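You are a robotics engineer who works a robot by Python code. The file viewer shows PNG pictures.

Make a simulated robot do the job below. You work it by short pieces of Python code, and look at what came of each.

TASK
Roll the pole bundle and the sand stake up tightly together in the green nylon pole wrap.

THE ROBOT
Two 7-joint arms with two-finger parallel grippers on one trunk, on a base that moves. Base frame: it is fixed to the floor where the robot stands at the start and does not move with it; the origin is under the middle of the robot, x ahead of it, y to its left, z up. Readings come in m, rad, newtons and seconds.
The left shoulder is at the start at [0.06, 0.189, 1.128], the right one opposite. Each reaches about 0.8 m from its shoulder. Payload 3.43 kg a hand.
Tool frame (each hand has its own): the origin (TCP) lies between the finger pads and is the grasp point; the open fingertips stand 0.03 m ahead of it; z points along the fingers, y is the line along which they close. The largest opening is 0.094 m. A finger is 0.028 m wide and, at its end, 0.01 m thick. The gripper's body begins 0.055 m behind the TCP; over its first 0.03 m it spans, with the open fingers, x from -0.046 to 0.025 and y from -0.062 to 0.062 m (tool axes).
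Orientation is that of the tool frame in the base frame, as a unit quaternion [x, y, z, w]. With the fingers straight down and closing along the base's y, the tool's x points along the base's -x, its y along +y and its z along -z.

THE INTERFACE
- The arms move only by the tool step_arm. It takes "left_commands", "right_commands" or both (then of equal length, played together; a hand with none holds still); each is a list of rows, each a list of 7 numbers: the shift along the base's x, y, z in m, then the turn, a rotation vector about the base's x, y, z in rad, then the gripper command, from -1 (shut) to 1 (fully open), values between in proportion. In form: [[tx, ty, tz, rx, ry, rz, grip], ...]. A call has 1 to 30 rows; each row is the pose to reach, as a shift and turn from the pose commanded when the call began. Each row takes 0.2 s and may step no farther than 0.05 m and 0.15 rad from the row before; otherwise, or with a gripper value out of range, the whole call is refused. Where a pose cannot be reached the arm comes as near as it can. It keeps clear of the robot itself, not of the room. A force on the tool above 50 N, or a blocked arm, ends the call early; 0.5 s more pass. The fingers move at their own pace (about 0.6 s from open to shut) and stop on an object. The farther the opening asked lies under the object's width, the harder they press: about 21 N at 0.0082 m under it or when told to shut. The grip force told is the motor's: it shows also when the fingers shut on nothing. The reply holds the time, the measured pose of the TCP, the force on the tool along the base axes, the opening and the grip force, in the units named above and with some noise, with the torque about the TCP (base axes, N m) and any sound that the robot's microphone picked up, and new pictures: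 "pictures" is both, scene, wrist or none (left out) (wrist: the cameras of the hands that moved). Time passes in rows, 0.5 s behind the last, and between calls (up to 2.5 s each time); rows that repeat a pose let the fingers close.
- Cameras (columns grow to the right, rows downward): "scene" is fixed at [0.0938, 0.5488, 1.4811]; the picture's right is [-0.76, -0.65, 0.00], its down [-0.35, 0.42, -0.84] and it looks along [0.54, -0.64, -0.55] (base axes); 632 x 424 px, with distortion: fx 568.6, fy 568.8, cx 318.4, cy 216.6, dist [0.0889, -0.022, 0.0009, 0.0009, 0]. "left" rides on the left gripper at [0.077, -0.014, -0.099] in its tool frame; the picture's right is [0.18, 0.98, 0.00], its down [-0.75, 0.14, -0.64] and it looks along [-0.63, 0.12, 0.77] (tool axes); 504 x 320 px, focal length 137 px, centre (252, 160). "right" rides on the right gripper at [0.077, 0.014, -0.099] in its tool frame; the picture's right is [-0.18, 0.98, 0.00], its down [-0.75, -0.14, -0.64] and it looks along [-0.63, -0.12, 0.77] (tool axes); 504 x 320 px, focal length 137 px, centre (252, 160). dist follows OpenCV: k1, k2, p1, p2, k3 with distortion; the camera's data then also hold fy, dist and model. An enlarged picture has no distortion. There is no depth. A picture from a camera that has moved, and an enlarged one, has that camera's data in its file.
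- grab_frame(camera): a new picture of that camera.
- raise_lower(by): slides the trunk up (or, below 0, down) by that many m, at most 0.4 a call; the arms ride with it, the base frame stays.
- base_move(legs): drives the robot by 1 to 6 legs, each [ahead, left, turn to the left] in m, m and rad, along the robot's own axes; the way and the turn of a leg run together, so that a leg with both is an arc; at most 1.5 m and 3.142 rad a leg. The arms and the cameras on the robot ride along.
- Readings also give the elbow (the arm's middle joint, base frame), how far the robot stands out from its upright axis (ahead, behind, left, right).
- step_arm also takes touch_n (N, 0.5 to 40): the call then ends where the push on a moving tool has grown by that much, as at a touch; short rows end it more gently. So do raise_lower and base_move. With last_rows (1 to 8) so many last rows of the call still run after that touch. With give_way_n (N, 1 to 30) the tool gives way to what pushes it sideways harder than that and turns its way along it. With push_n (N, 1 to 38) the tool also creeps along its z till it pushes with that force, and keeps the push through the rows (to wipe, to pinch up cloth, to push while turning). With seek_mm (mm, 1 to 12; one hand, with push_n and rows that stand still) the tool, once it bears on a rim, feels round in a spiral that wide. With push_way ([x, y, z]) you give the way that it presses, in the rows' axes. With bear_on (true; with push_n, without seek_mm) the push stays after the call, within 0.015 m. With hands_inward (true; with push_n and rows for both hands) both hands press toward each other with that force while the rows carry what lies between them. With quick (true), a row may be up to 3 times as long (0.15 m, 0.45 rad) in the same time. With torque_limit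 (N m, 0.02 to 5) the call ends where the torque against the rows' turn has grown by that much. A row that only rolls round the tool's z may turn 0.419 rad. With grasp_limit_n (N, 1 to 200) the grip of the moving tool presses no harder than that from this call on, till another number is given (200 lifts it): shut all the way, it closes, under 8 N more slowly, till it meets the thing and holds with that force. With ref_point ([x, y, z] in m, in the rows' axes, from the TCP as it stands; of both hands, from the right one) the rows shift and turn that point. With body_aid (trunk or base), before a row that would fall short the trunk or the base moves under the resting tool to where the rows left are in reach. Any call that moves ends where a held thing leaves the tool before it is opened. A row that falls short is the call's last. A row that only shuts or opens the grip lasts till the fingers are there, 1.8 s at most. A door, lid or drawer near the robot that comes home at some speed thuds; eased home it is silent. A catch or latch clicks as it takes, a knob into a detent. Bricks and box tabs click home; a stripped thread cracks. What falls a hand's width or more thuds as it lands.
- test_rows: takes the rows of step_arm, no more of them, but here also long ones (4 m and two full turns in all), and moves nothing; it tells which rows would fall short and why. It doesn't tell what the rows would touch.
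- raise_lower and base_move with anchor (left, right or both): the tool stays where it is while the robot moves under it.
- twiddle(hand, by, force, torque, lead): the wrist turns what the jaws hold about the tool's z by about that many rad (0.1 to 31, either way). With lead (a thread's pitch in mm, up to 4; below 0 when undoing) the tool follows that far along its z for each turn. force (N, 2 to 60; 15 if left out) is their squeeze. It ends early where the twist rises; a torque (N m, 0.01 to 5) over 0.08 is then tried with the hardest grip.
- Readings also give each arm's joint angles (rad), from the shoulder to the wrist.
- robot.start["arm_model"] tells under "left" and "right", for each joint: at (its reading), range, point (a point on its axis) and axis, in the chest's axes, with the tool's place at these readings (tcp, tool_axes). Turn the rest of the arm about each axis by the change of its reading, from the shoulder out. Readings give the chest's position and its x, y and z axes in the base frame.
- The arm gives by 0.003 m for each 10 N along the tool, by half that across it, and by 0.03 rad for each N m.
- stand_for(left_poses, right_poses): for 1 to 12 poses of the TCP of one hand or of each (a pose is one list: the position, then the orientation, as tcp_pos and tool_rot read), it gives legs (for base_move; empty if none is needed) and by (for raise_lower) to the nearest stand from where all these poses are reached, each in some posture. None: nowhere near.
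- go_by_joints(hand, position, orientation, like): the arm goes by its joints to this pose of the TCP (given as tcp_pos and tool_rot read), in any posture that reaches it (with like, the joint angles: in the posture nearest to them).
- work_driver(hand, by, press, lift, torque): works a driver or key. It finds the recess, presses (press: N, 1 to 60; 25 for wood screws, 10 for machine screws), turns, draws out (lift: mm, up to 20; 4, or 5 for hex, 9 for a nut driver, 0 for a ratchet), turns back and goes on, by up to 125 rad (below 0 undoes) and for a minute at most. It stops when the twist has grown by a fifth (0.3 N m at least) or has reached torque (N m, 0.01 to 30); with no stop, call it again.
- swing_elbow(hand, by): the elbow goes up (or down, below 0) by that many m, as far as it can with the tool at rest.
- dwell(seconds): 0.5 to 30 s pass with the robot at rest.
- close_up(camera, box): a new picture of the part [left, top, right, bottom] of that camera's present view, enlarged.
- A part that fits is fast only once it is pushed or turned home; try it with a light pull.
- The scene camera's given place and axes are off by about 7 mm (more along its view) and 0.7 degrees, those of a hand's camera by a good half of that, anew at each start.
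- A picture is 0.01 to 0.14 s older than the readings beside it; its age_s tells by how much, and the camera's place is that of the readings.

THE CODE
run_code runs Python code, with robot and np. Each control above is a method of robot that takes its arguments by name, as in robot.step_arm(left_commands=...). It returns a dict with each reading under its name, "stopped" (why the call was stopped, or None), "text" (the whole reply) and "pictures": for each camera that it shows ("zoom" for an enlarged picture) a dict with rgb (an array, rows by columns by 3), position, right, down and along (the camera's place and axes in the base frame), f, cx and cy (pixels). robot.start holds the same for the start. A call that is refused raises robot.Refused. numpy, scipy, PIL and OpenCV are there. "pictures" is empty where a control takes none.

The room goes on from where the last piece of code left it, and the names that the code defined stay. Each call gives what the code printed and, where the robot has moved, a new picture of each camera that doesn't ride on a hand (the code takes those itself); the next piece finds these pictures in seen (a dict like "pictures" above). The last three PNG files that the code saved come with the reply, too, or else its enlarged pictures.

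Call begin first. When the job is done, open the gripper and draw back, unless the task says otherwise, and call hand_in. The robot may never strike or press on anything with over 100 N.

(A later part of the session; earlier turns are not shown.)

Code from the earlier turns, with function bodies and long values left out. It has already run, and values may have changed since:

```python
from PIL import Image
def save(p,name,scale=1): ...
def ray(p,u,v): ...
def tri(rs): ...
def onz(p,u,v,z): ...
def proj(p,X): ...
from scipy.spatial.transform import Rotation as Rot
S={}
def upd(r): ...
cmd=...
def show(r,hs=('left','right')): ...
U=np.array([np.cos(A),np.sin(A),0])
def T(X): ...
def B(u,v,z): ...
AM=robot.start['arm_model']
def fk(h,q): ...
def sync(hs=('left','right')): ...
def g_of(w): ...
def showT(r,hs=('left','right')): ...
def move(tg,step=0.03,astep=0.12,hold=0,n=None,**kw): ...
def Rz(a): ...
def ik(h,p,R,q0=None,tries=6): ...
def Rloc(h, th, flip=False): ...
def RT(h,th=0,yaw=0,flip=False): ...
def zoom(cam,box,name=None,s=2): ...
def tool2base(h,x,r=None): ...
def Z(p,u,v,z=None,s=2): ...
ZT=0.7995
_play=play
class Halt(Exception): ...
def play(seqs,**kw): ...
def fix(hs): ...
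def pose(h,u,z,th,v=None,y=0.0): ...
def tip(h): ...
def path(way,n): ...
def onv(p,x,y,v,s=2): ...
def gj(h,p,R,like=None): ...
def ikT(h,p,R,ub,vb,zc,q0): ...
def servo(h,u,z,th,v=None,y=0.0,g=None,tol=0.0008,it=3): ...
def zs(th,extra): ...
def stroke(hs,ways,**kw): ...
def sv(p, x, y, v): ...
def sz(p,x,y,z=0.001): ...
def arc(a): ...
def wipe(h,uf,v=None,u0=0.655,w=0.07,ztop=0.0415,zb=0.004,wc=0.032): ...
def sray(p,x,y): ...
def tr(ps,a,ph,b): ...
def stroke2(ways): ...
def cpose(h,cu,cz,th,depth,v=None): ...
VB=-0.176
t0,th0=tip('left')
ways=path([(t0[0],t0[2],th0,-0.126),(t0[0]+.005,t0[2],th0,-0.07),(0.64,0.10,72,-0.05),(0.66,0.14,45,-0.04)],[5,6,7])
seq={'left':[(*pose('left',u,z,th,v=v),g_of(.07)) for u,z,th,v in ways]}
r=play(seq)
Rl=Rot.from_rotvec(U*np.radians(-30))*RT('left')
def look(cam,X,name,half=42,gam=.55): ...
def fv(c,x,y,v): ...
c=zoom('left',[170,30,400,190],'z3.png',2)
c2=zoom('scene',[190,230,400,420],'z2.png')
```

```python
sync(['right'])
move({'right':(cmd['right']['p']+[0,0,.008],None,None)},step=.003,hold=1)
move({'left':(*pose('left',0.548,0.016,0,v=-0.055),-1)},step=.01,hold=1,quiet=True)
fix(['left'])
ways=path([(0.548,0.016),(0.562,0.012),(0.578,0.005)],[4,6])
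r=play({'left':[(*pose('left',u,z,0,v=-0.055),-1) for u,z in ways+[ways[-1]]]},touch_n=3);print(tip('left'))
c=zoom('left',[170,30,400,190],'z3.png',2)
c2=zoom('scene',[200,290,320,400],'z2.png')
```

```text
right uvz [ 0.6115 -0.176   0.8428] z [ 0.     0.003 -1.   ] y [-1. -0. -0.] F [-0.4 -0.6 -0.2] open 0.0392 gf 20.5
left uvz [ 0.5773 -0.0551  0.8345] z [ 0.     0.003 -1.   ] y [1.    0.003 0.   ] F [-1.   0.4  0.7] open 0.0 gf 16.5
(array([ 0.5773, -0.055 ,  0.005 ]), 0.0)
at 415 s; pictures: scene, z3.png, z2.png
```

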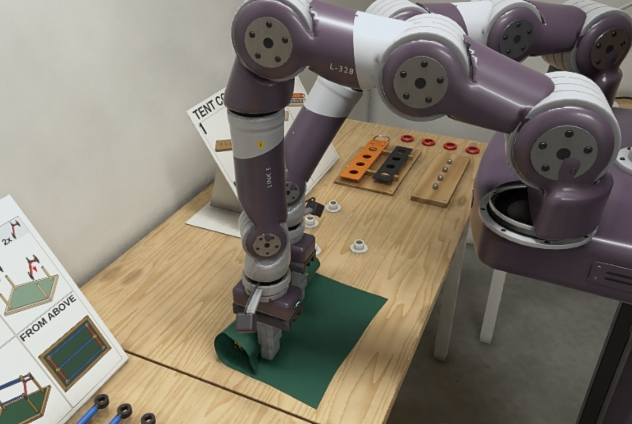

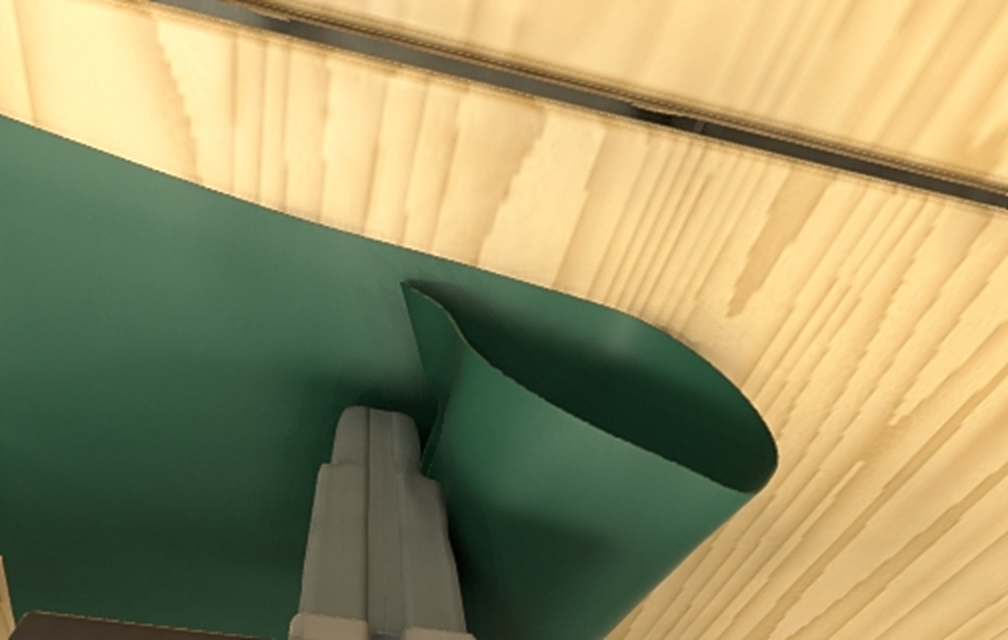

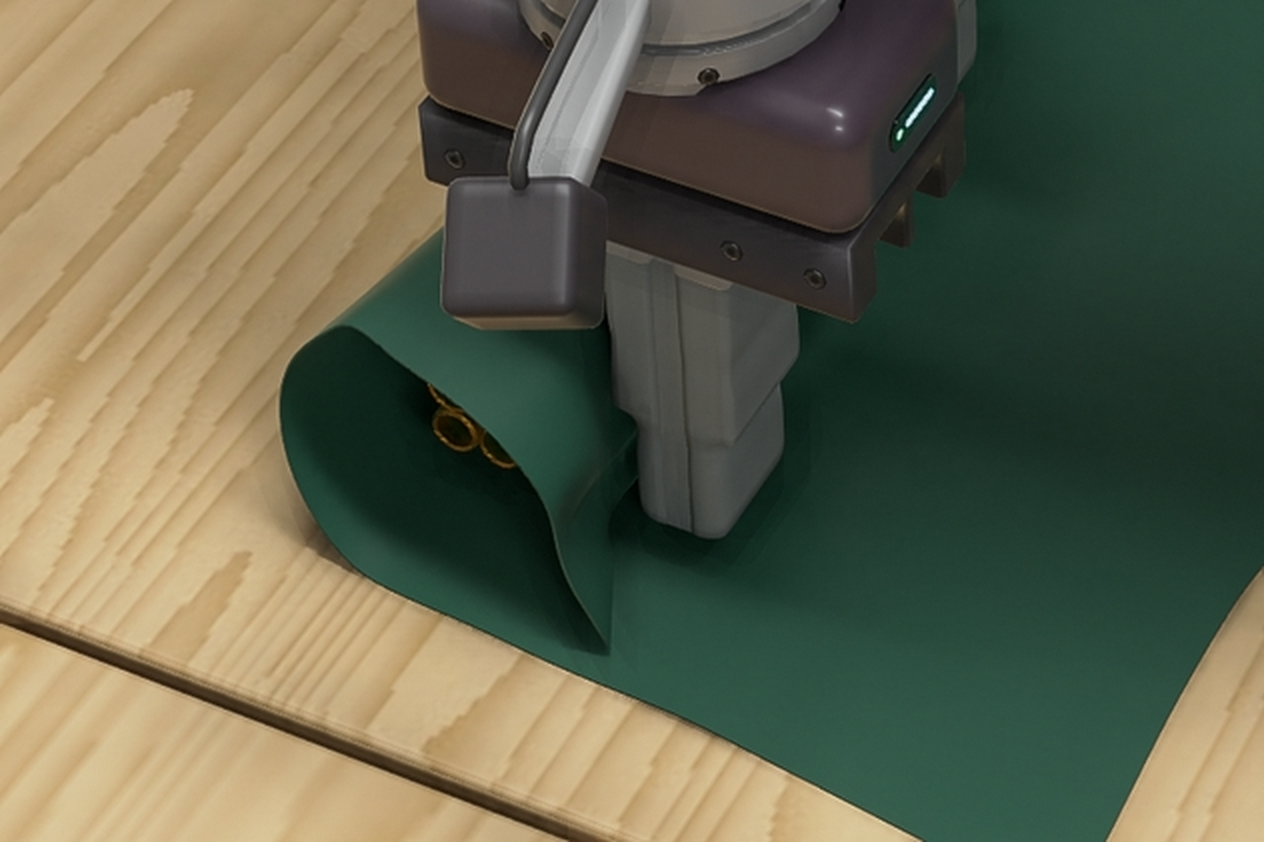

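```python
move({'left':(*pose('left',0.545,0.012,0,v=-0.055),-1)},step=.008,quiet=True)
move({'left':(*pose('left',0.53,0.10,0,v=-0.05),-1)},step=.015,quiet=True)
c2=zoom('scene',[180,230,340,390],'z.png')
sync(['right'])
ways=path([(0.6115,0.013),(0.620,0.029),(0.648,0.029)],[4,6])
r=play({'right':[(*pose('right',u,z,0,v=VB),-1) for u,z in ways+[ways[-1]]]});print(tip('right'))
cr=zoom('right',[130,0,370,200],'z3.png')
c2=zoom('scene',[180,230,340,390],'z2.png')
```

```text
right uvz [ 0.6477 -0.1763  0.8597] z [-0.002 -0.001 -1.   ] y [-1.     0.005  0.002] F [ 0.1  0.5 -0.7] open 0.0392 gf 20.4
(array([ 0.6477, -0.1763,  0.0302]), -0.1)
at 421 s; pictures: scene, z.png, z3.png, z2.png
```

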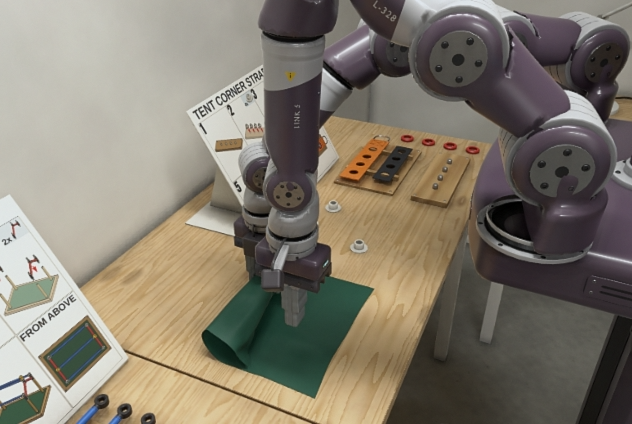

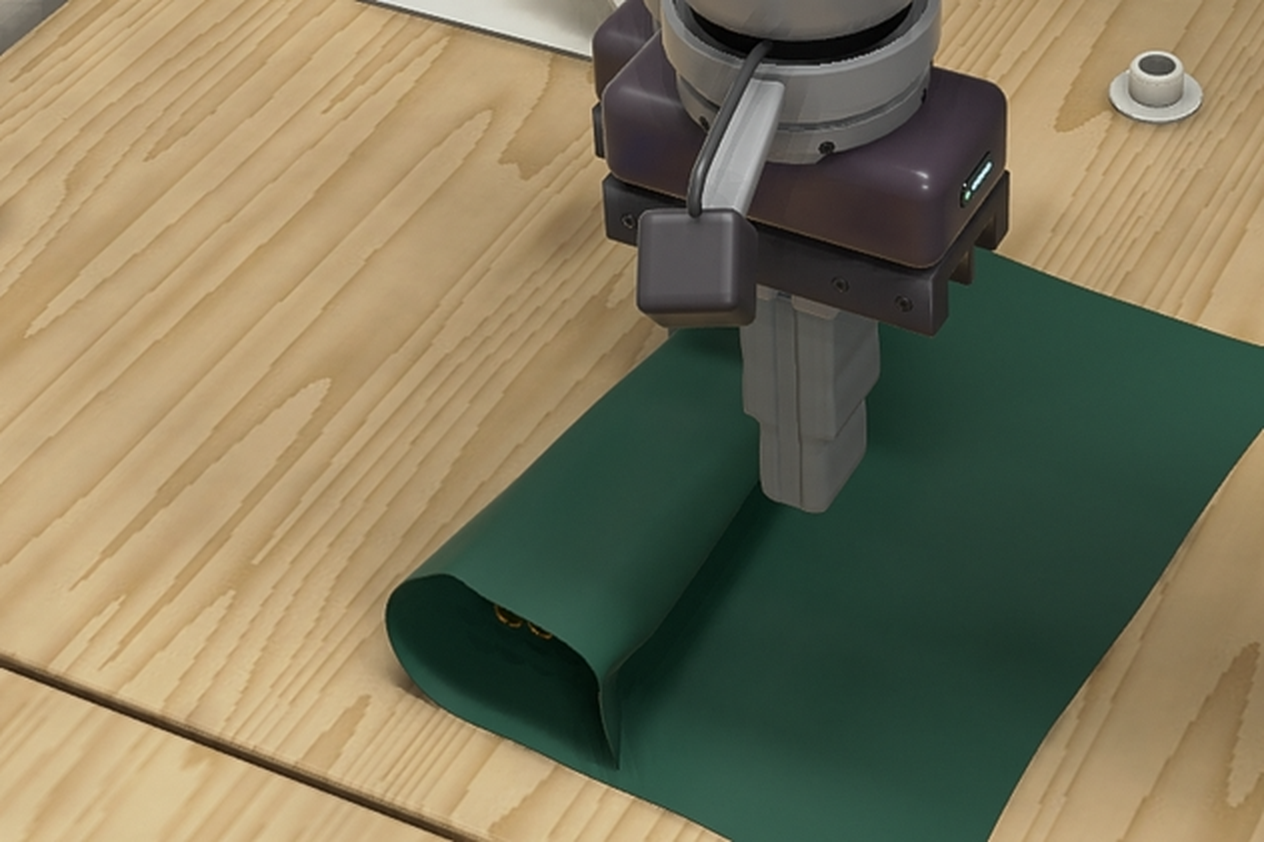

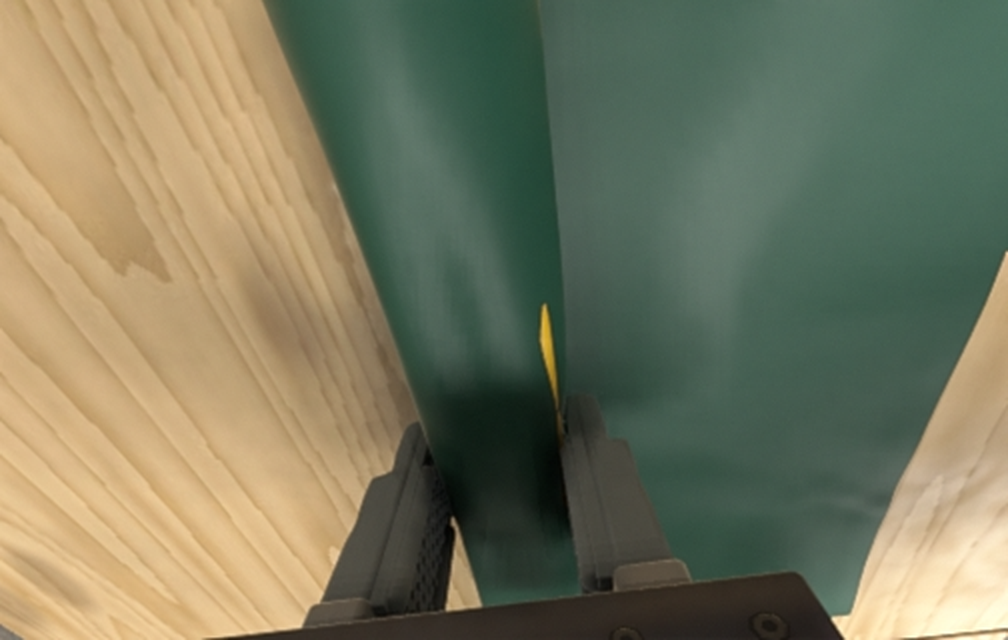

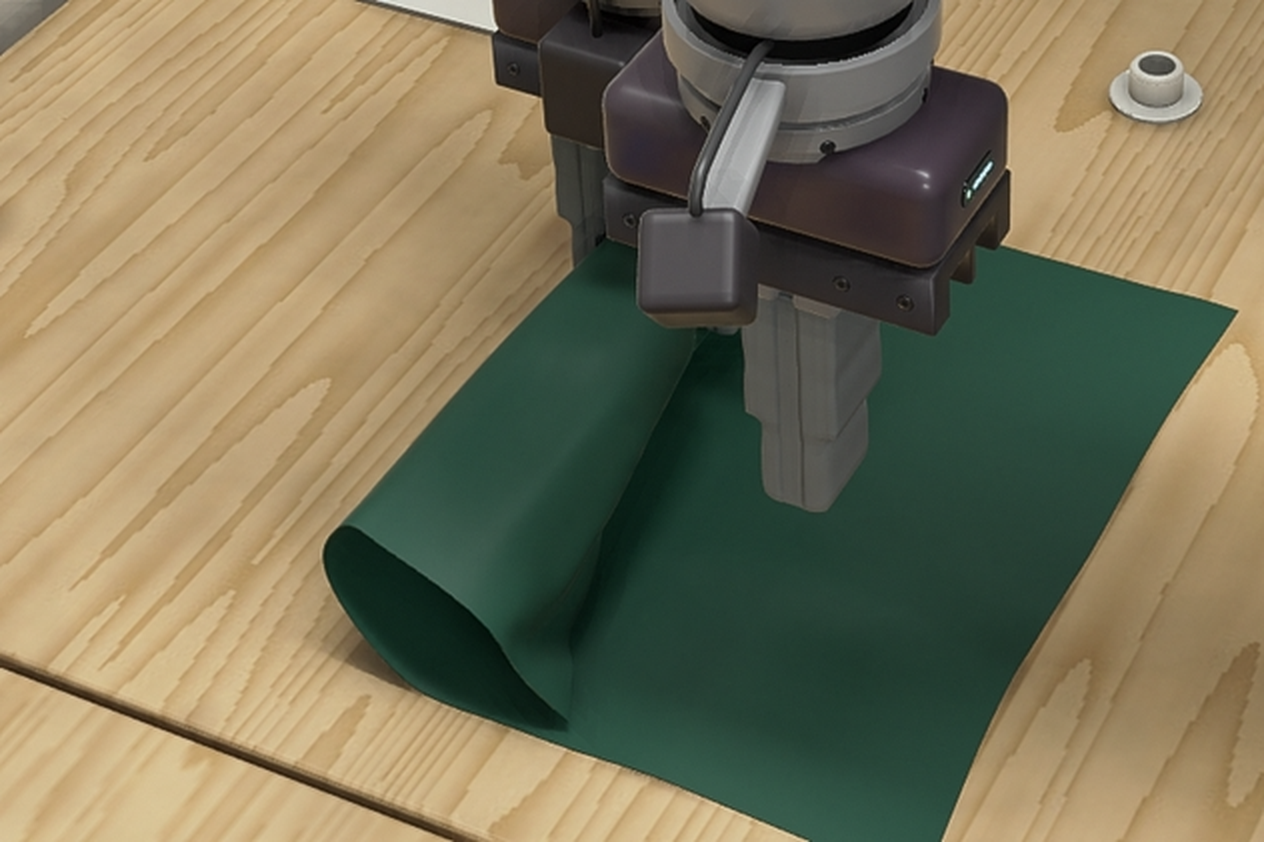

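```python
import inspect
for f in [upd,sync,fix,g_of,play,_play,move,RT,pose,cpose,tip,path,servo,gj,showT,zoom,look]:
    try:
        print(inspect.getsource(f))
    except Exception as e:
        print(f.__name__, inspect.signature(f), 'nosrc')
print(S.keys())
showT()
zoom('scene',[180,230,340,390],'z1.png',5)
```

```text
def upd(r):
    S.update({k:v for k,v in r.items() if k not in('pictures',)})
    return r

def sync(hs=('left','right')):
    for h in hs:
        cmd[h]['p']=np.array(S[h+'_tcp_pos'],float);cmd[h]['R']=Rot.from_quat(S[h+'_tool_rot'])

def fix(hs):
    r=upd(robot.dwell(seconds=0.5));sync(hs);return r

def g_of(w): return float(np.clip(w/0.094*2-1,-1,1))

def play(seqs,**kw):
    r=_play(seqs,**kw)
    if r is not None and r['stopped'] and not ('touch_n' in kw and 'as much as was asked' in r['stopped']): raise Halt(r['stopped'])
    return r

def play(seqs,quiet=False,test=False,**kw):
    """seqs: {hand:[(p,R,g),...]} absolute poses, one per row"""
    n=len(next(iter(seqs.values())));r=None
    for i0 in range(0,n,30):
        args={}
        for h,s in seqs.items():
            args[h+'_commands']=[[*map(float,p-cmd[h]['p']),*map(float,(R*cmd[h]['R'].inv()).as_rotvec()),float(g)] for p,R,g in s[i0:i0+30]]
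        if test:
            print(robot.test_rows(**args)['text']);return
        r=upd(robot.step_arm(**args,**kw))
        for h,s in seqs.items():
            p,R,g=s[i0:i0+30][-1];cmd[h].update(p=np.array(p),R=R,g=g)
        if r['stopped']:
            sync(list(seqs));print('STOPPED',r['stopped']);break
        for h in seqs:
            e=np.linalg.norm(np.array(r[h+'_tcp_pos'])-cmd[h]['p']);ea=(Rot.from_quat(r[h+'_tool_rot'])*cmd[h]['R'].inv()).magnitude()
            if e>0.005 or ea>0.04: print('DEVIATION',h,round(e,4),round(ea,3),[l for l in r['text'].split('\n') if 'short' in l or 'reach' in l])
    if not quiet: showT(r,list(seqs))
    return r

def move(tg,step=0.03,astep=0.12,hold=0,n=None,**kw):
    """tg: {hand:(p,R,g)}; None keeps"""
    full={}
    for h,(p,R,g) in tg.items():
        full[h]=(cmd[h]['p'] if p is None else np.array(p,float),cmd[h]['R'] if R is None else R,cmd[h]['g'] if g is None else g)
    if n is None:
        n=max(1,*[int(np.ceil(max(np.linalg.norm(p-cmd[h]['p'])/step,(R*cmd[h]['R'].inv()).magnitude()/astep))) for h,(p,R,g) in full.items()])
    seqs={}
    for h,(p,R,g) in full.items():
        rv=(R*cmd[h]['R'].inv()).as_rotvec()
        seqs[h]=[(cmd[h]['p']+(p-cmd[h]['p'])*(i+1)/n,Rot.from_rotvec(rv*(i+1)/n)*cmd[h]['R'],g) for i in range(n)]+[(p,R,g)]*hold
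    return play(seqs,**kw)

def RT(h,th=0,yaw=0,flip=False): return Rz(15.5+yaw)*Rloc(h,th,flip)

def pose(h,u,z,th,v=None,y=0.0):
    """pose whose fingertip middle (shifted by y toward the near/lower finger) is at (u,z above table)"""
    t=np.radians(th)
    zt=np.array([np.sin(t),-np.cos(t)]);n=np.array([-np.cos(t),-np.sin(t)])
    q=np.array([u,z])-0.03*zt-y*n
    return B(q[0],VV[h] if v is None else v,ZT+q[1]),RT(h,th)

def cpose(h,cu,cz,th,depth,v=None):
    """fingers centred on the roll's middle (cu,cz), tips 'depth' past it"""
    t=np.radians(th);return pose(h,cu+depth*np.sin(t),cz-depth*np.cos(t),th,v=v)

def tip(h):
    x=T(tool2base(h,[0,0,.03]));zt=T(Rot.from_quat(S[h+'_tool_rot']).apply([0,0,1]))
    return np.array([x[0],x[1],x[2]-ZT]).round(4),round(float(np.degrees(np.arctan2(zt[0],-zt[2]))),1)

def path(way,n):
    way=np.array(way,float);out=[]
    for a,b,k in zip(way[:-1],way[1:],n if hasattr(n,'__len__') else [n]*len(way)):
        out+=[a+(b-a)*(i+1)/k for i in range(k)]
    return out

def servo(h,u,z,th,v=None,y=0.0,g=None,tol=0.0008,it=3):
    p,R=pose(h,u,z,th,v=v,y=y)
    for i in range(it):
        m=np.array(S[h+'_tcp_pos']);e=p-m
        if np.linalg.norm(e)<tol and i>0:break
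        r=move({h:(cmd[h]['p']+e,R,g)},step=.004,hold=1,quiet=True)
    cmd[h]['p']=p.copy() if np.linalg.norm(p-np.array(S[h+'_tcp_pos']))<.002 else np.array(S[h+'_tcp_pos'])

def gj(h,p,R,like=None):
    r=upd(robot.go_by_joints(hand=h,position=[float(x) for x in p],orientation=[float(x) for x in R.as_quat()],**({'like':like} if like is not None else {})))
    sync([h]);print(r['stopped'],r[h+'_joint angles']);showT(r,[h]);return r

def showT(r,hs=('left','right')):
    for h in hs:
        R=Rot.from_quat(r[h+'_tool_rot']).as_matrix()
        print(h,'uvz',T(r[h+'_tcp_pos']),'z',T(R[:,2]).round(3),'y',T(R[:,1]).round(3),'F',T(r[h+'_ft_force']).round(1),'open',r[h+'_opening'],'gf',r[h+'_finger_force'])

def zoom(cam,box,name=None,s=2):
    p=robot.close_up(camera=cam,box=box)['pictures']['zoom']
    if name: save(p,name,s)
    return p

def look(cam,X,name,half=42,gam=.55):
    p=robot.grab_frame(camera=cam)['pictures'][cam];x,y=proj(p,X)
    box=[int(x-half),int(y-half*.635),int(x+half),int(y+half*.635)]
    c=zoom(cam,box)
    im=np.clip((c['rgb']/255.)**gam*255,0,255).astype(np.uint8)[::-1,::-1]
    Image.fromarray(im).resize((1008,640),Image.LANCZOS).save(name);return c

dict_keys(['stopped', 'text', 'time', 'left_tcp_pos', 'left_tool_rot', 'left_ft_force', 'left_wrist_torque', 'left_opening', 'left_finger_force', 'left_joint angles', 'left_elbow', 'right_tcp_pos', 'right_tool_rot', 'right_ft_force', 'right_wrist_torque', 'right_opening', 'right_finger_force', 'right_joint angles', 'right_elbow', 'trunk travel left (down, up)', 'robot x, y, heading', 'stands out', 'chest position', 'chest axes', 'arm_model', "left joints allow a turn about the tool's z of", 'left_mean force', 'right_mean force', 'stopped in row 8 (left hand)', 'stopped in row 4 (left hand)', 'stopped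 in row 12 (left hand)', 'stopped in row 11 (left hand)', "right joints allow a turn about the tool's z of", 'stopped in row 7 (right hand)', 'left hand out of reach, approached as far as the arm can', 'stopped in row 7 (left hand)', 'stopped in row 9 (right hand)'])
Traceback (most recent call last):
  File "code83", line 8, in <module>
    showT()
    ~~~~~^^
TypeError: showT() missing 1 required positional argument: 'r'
at 421 s; pictures: none, as the robot has not moved
```

```python
showT(S);print(tip('left'),tip('right'),S['left_joint angles'])
zoom('scene',[180,230,340,390],'z1.png',2)
p=robot.grab_frame(camera='scene')['pictures']['scene'];save(p,'z0.png',2)
p=robot.grab_frame(camera='left')['pictures']['left'];save(p,'z2.png',2)
```

```text
left uvz [ 0.5296 -0.0504  0.9284] z [ 0.    -0.007 -1.   ] y [1.    0.003 0.   ] F [-1.   0.9  0.1] open 0.0 gf 16.5
right uvz [ 0.6477 -0.1763  0.8597] z [-0.002 -0.001 -1.   ] y [-1.     0.005  0.002] F [ 0.1  0.5 -0.7] open 0.0392 gf 20.4
(array([ 0.5296, -0.0506,  0.0989]), 0.0) (array([ 0.6477, -0.1763,  0.0302]), -0.1) [0.26, 0.824, -0.075, 2.353, 0.133, 0.04, -1.96]
at 421 s; pictures: z1.png, z0.png, z2.png
```

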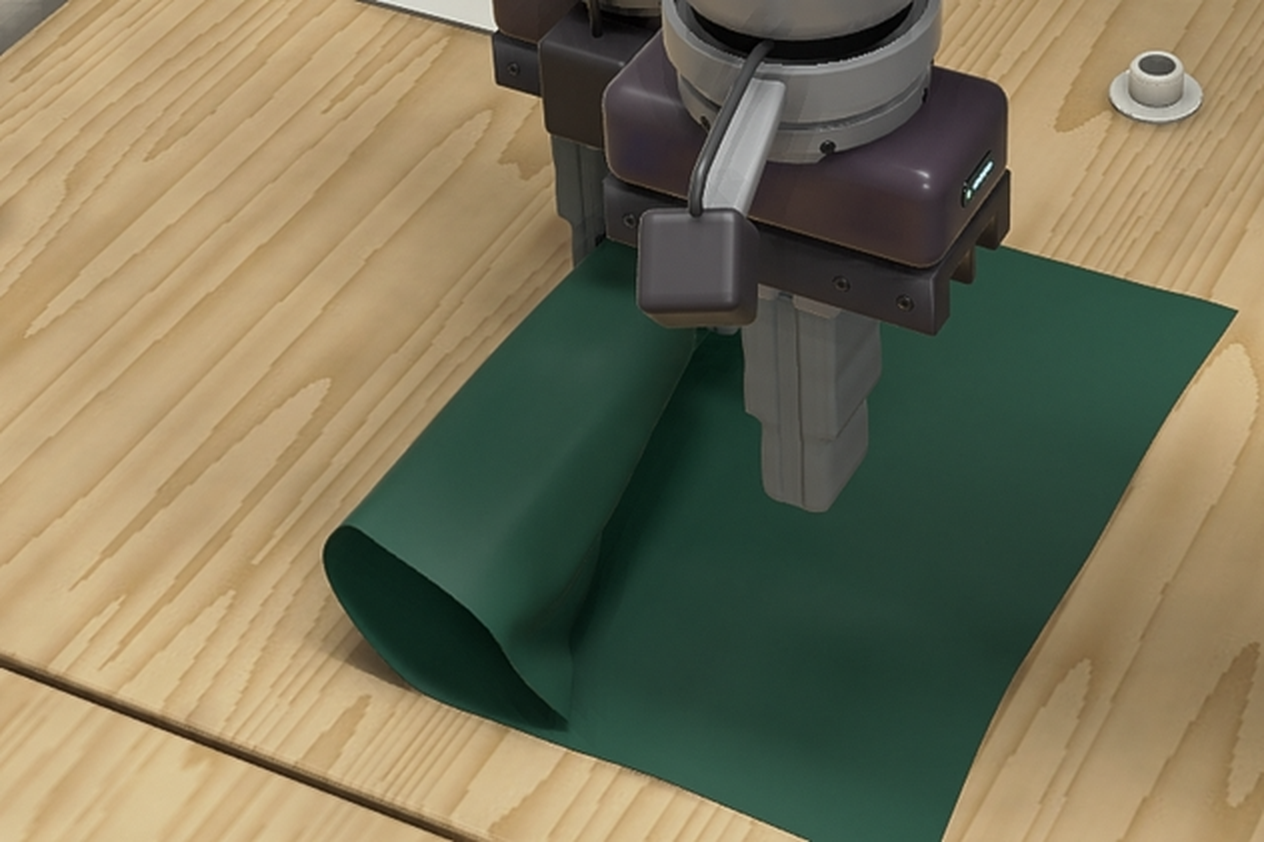

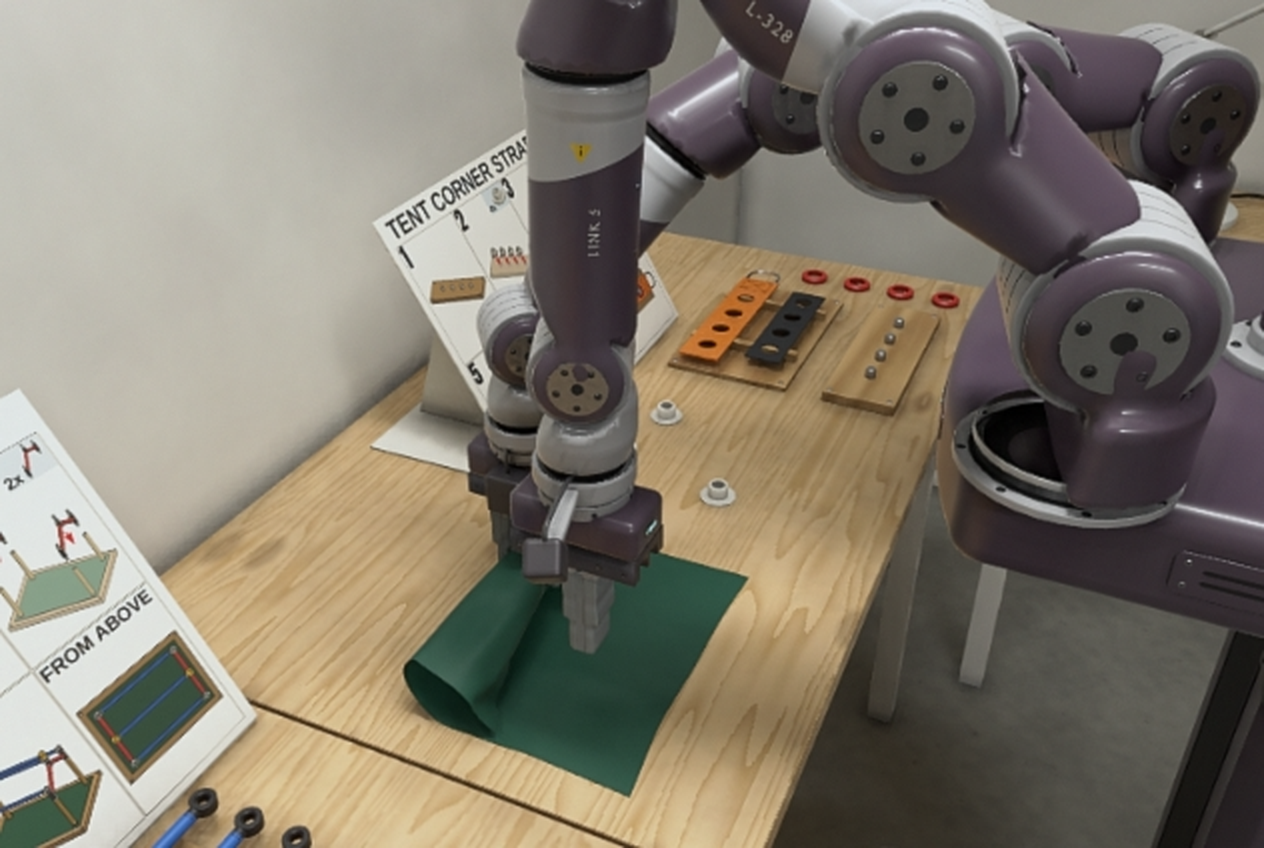

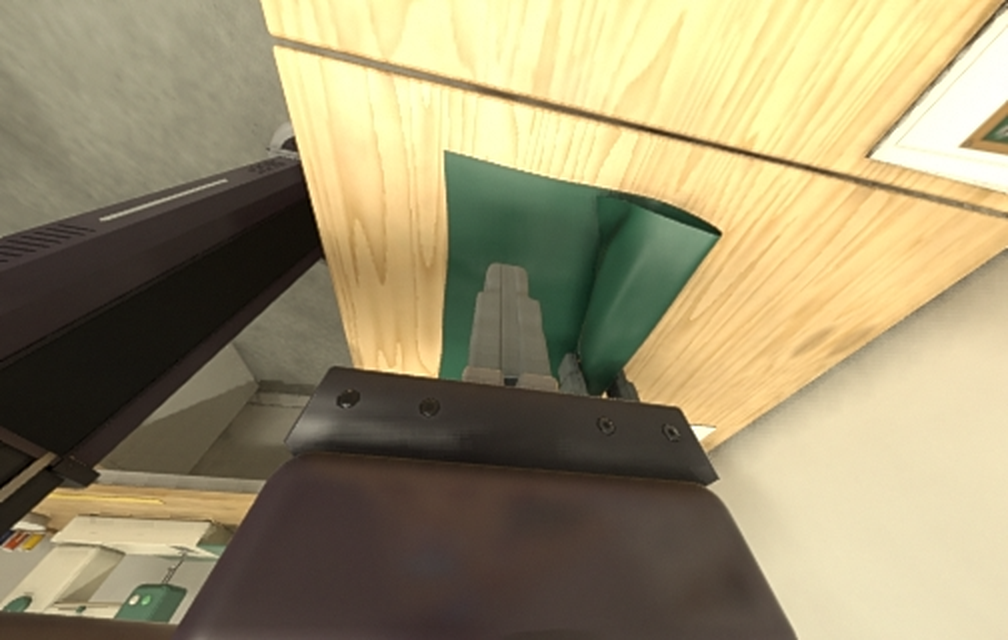

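```python
sync(['left'])
p,R=pose('left',0.55,0.16,0,v=-0.02)
move({'left':(p,R,-1)})
print(S['left_joint angles'],T(S['left_elbow']))
# test the swing
way=path([[0.55,0.16,0,-0.02],[0.59,0.16,65,-0.04],[0.59,0.09,84,-0.10]],[12,6])
seq={'left':[(*pose('left',w[0],w[1],w[2],v=w[3]),-1) for w in way]}
_play(seq,test=True)
```

```text
left uvz [ 0.5499 -0.0202  0.9903] z [-0.003 -0.002 -1.   ] y [ 1.     0.006 -0.003] F [-0.1 -0.6  0.1] open 0.0 gf 16.9
[0.332, 0.689, -0.159, 2.311, -0.002, 0.298, -1.897] [ 0.4418 -0.0585  1.4455]
left hand would fall short: row 5, 6, 7, 8, 9, 10, 11, 12, 13, 14, 15, 16, 17, 18 (row 5: joint 2, 7 at its end (1 is at the shoulder); short by 0.003 m and 0.087 rad; another posture of the arm reaches the last pose; with body_aid the robot looks for a place from which the rows are in reach)
at 422 s; pictures: scene
```

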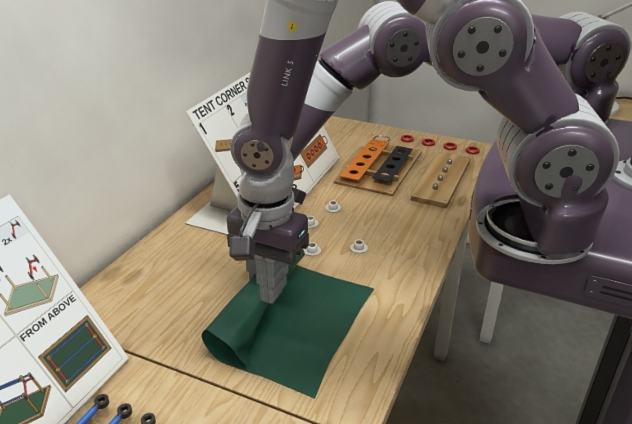

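```python
print(S['chest position'],S['chest axes'])
def chest():
    return np.array(S['chest position'],float),np.array(S['chest axes'],float).reshape(3,3)
c0,CA=chest()
def fkb(h,q):
    c0,CA=chest();p,R,pts=fk(h,q)
    return c0+CA.T@p,CA.T@R,[c0+CA.T@x for x in pts]
q0=np.array(S['left_joint angles']);p,R,pts=fkb('left',q0);print(T(p),T(S['left_tcp_pos']))
def ikb(h,p,R,q0):
    c0,CA=chest();return ik(h,CA@(p-c0),Rot.from_matrix(CA@R.as_matrix()),q0=q0)
print(np.array(AM['left']['range']))
like=[0.33,0.27,0.97,1.81,-0.36,-1.0,-1.53]
for tgt in [(0.58,0.16,65,-0.04),(0.59,0.10,80,-0.06),(0.59,0.0466,84,-0.10),(0.663,0.0466,84,-0.10),(0.663,0.0466,84,0.005)]:
    e,q=ikb('left',*pose('left',*tgt[:3],v=tgt[3]),like);print(tgt,round(e,4),q.round(2),[T(x).round(3) for x in (fkb('left',q)[2][3],fkb('left',q)[2][5])])
e,q1=ikb('left',*pose('left',0.58,0.16,65,v=-0.04),like)
for s in np.linspace(0,1,6):
    p,R,pts=fkb('left',q0+(q1-q0)*s);print(T(p).round(3),T(R[:,2]).round(2),T(pts[3]).round(3))
```

```text
[0.261, -0.254, 1.2023] [[0.9633, 0.2685, -0.0019], [-0.2685, 0.9633, -0.0015], [0.0014, 0.0019, 1.0]]
[ 0.5488 -0.0198  0.9909] [ 0.5499 -0.0202  0.9903]
[[-2.2515  2.2515]
 [-0.3142  2.7053]
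 [-0.4538  1.6581]
 [ 0.0349  2.5656]
 [-2.8623  2.8623]
 [-2.0071  0.9599]
 [-3.002   3.002 ]]
(0.58, 0.16, 65, -0.04) 0.0 [ 0.6   0.28  1.25  1.93 -0.55 -1.4  -1.75] [array([ 0.41 , -0.01 ,  1.327]), array([ 0.367, -0.04 ,  1.059])]
(0.59, 0.1, 80, -0.06) 0.0 [ 0.52  0.86  1.26  1.53 -0.53 -1.85 -1.83] [array([ 0.449, -0.009,  1.193]), array([ 0.359, -0.06 ,  0.94 ])]
(0.59, 0.0466, 84, -0.1) 0.0 [ 0.23  1.11  1.36  1.15 -0.24 -1.94 -1.68] [array([ 0.45 , -0.078,  1.126]), array([ 0.356, -0.1  ,  0.871])]
(0.663, 0.0466, 84, -0.1) 0.0 [ 0.14  0.95  1.6   0.72 -0.14 -1.59 -1.59] [array([ 0.43 , -0.1  ,  1.144]), array([ 0.429, -0.1  ,  0.871])]
(0.663, 0.0466, 84, 0.005) 0.0 [ 0.61  1.15  1.09  1.11 -0.61 -1.63 -1.69] [array([0.446, 0.017, 1.143]), array([0.429, 0.005, 0.871])]
[ 0.549 -0.02   0.991] [ 0.  0. -1.] [ 0.442 -0.057  1.444]
[0.565 0.004 0.967] [ 0.2   0.08 -0.98] [ 0.448 -0.042  1.428]
[0.575 0.013 0.952] [ 0.41  0.1  -0.91] [ 0.448 -0.029  1.407]
[0.578 0.006 0.947] [ 0.6   0.08 -0.79] [ 0.441 -0.018  1.382]
[ 0.572 -0.014  0.953] [ 0.78  0.04 -0.63] [ 0.429 -0.012  1.355]
[ 0.553 -0.04   0.972] [ 0.91  0.   -0.42] [ 0.41  -0.01   1.327]
at 422 s; pictures: none, as the robot has not moved
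```

```python
gj('left',*pose('left',0.58,0.16,65,v=-0.04),like=[float(x) for x in q1])
way=path([[0.58,0.16,65,-0.04],[0.585,0.10,80,-0.06],[0.59,0.06,84,-0.09]],[5,4])
seq={'left':[(*pose('left',w[0],w[1],w[2],v=w[3]),g_of(0.056)) for w in way]}
_play(seq,test=True)
```

```text
None [0.606, 0.26, 1.175, 2.026, -0.553, -1.403, -1.752]
left uvz [ 0.5537 -0.0402  0.9725] z [ 0.908 -0.002 -0.42 ] y [0.42  0.002 0.908] F [ 0.6  0.8 -0.2] open 0.0 gf 16.1
every row is in reach
at 424 s; pictures: scene
```

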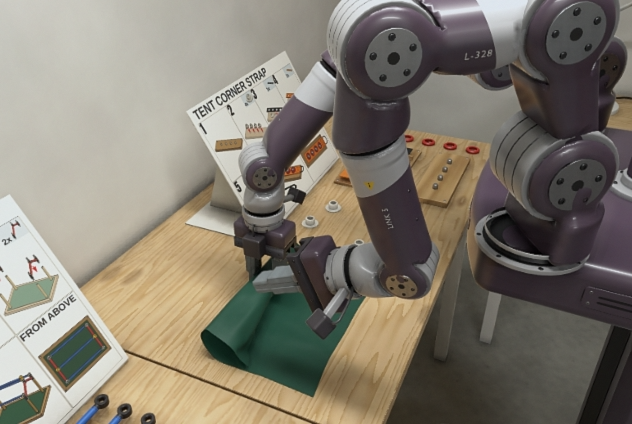

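```python
play(seq)
print(tip('left'),S['left_joint angles'])
zoom('scene',[180,230,340,390],'z1.png',2)
c=zoom('left',[152,90,352,217]);
Image.fromarray(np.rot90(np.clip((c['rgb']/255.)**.6*255,0,255).astype(np.uint8),1)).resize((640,1008),Image.LANCZOS).save('z2.png')
```

```text
left uvz [ 0.5597 -0.0887  0.8622] z [ 0.994 -0.    -0.108] y [ 0.108 -0.002  0.994] F [ 0.4 -0.2 -0.7] open 0.0563 gf 0.0
(array([ 0.5895, -0.0887,  0.0595]), 83.8) [0.318, 0.902, 1.482, 1.223, -0.337, -1.911, -1.724]
at 427 s; pictures: scene, z1.png, z2.png
```

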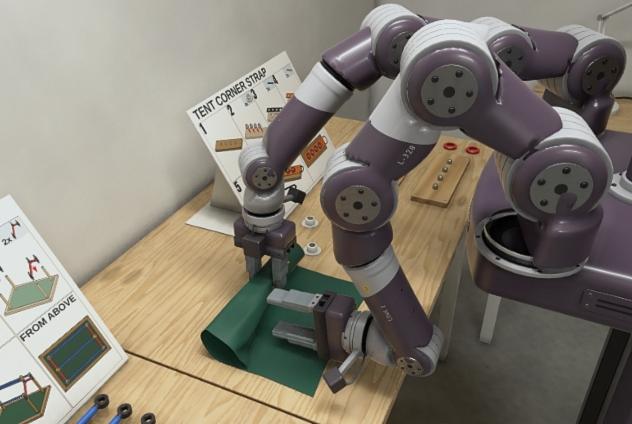

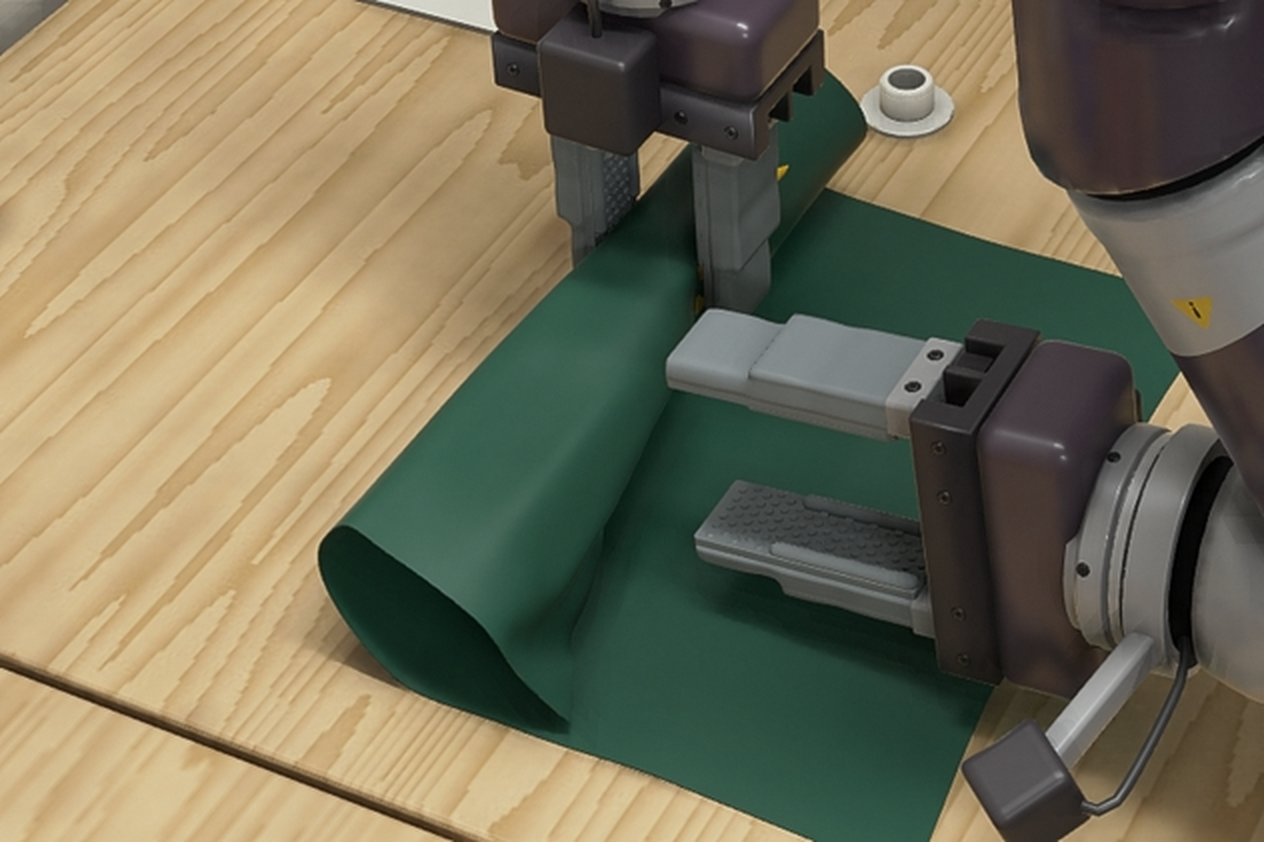

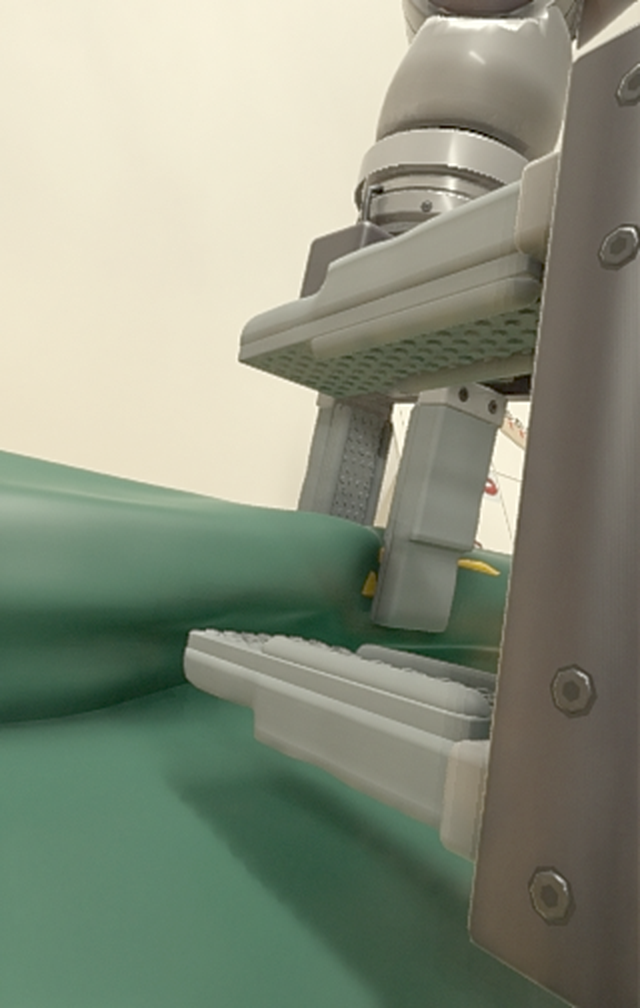

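```python
def side(cam,X,name,half=70,gam=.55,k=1):
    p=robot.grab_frame(camera=cam)['pictures'][cam];x,y=proj(p,X)
    box=[int(x-half*.635),int(y-half),int(x+half*.635),int(y+half)]
    box=[max(box[0],0),max(box[1],0),min(box[2],504),min(box[3],320)]
    c=zoom(cam,box)
    im=np.rot90(np.clip((c['rgb']/255.)**gam*255,0,255).astype(np.uint8),k)
    s=1100/max(im.shape[:2])
    Image.fromarray(im).resize((int(im.shape[1]*s),int(im.shape[0]*s)),Image.LANCZOS).save(name);return c
c=side('left',B(0.63,-0.07,ZT+0.035),'z2.png',half=75);print(c['rgb'].shape)
```

```text
(320, 504, 3)
at 427 s; pictures: z2.png
```

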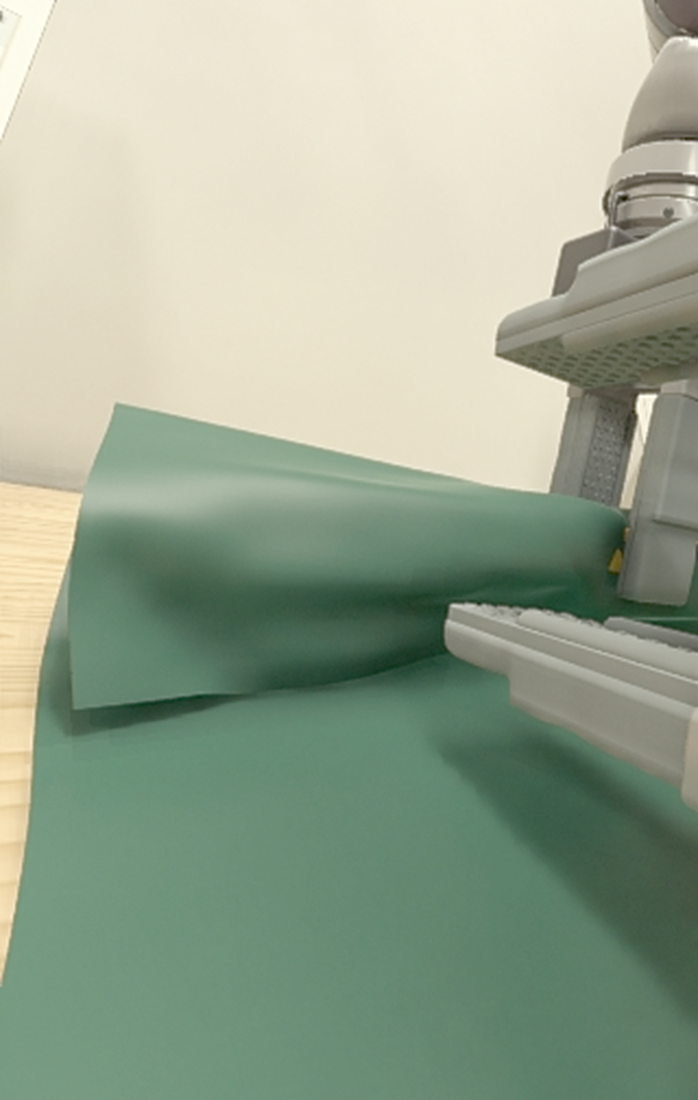

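```python
g56=g_of(0.056)
move({'left':(*pose('left',0.585,0.0475,84,v=-0.062),g56)},step=.008,touch_n=3)
fix(['left']);print(tip('left'))
servo('left',0.590,0.0466,84,v=-0.062,g=g56);print(tip('left'))
move({'left':(*pose('left',0.635,0.0466,84,v=-0.062),g56)},step=.005,touch_n=3);print(tip('left'))
c=side('left',B(0.63,-0.06,ZT+0.035),'z2.png',half=75)
zoom('scene',[180,230,340,390],'z1.png',2)
```

```text
left uvz [ 0.5527 -0.0611  0.8481] z [ 0.994 -0.    -0.108] y [ 0.108 -0.002  0.994] F [-0.5 -0.3  0.5] open 0.0563 gf 0.0
(array([ 0.5824, -0.0613,  0.0455]), 83.8)
(array([ 0.5897, -0.0622,  0.0469]), 83.8)
left uvz [ 0.604  -0.0621  0.8501] z [ 0.994 -0.    -0.108] y [ 0.108 -0.002  0.994] F [-0.1  0.2  0.3] open 0.0563 gf 0.1
(array([ 0.6338, -0.0621,  0.0474]), 83.8)
at 433 s; pictures: scene, z2.png, z1.png
```

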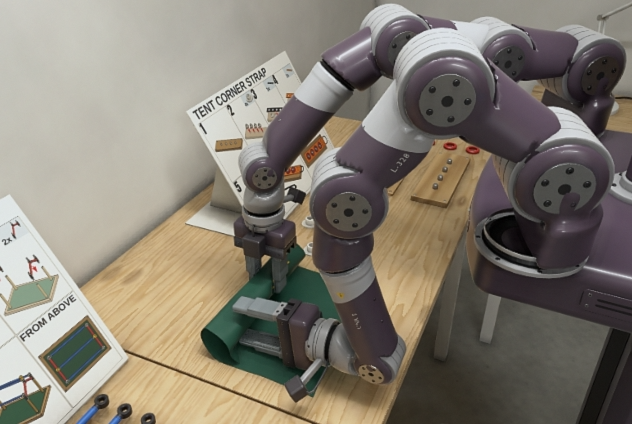

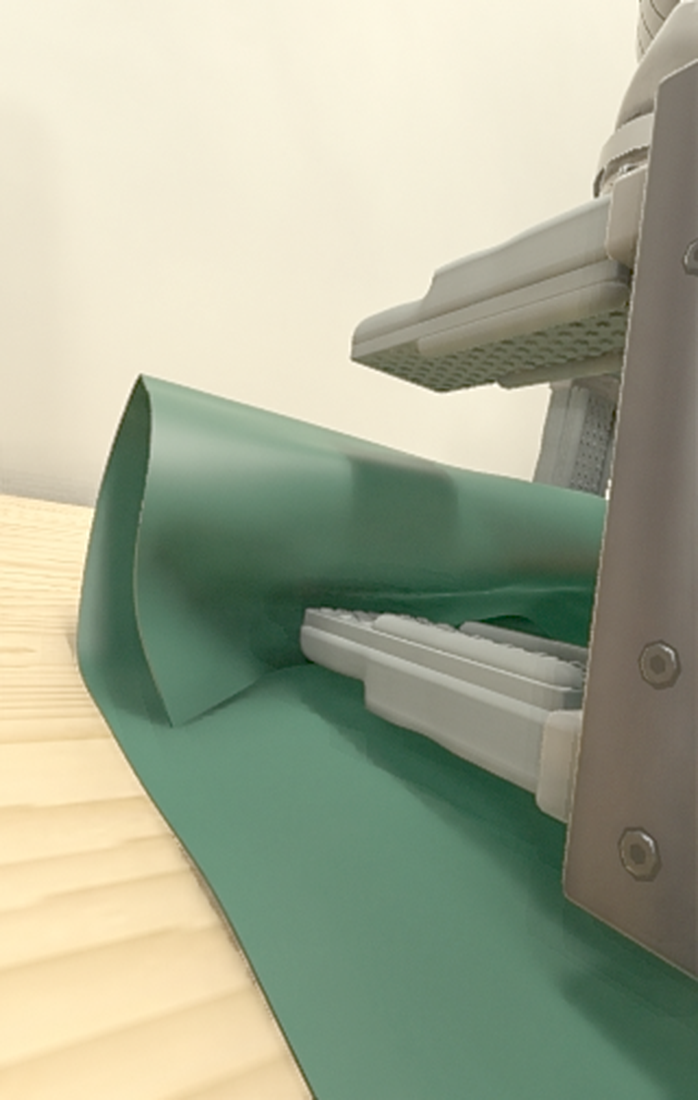

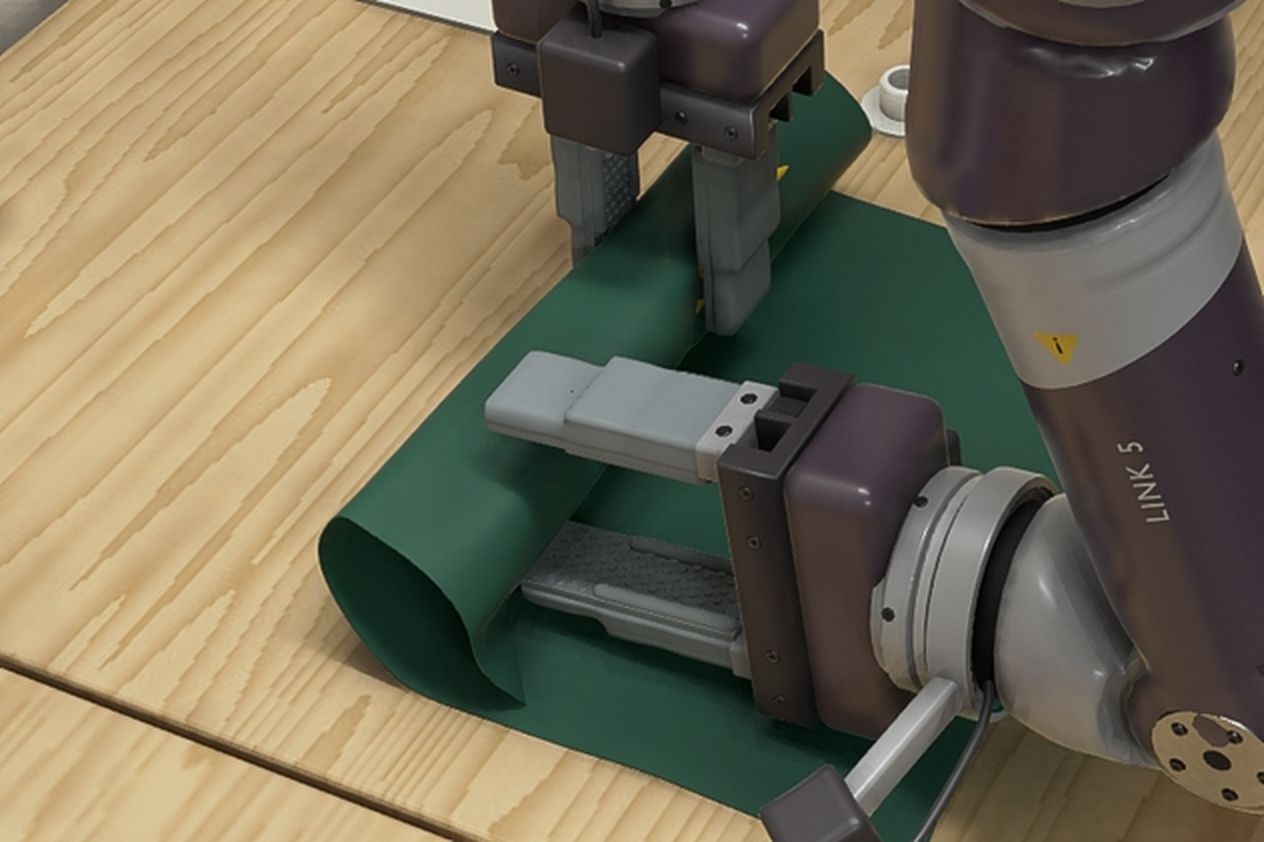

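```python
move({'left':(*pose('left',0.664,0.0455,84,v=-0.062),g56)},step=.004,touch_n=3);print(tip('left'))
c=side('left',B(0.64,-0.05,ZT+0.035),'z2.png',half=75)
zoom('scene',[180,230,340,390],'z1.png',2)
```

```text
left uvz [ 0.6329 -0.0626  0.8482] z [ 0.994 -0.    -0.108] y [ 0.108 -0.002  0.994] F [-0.4 -0.1  0.3] open 0.0563 gf 0.1
(array([ 0.6627, -0.0626,  0.0455]), 83.8)
at 436 s; pictures: scene, z2.png, z1.png
```

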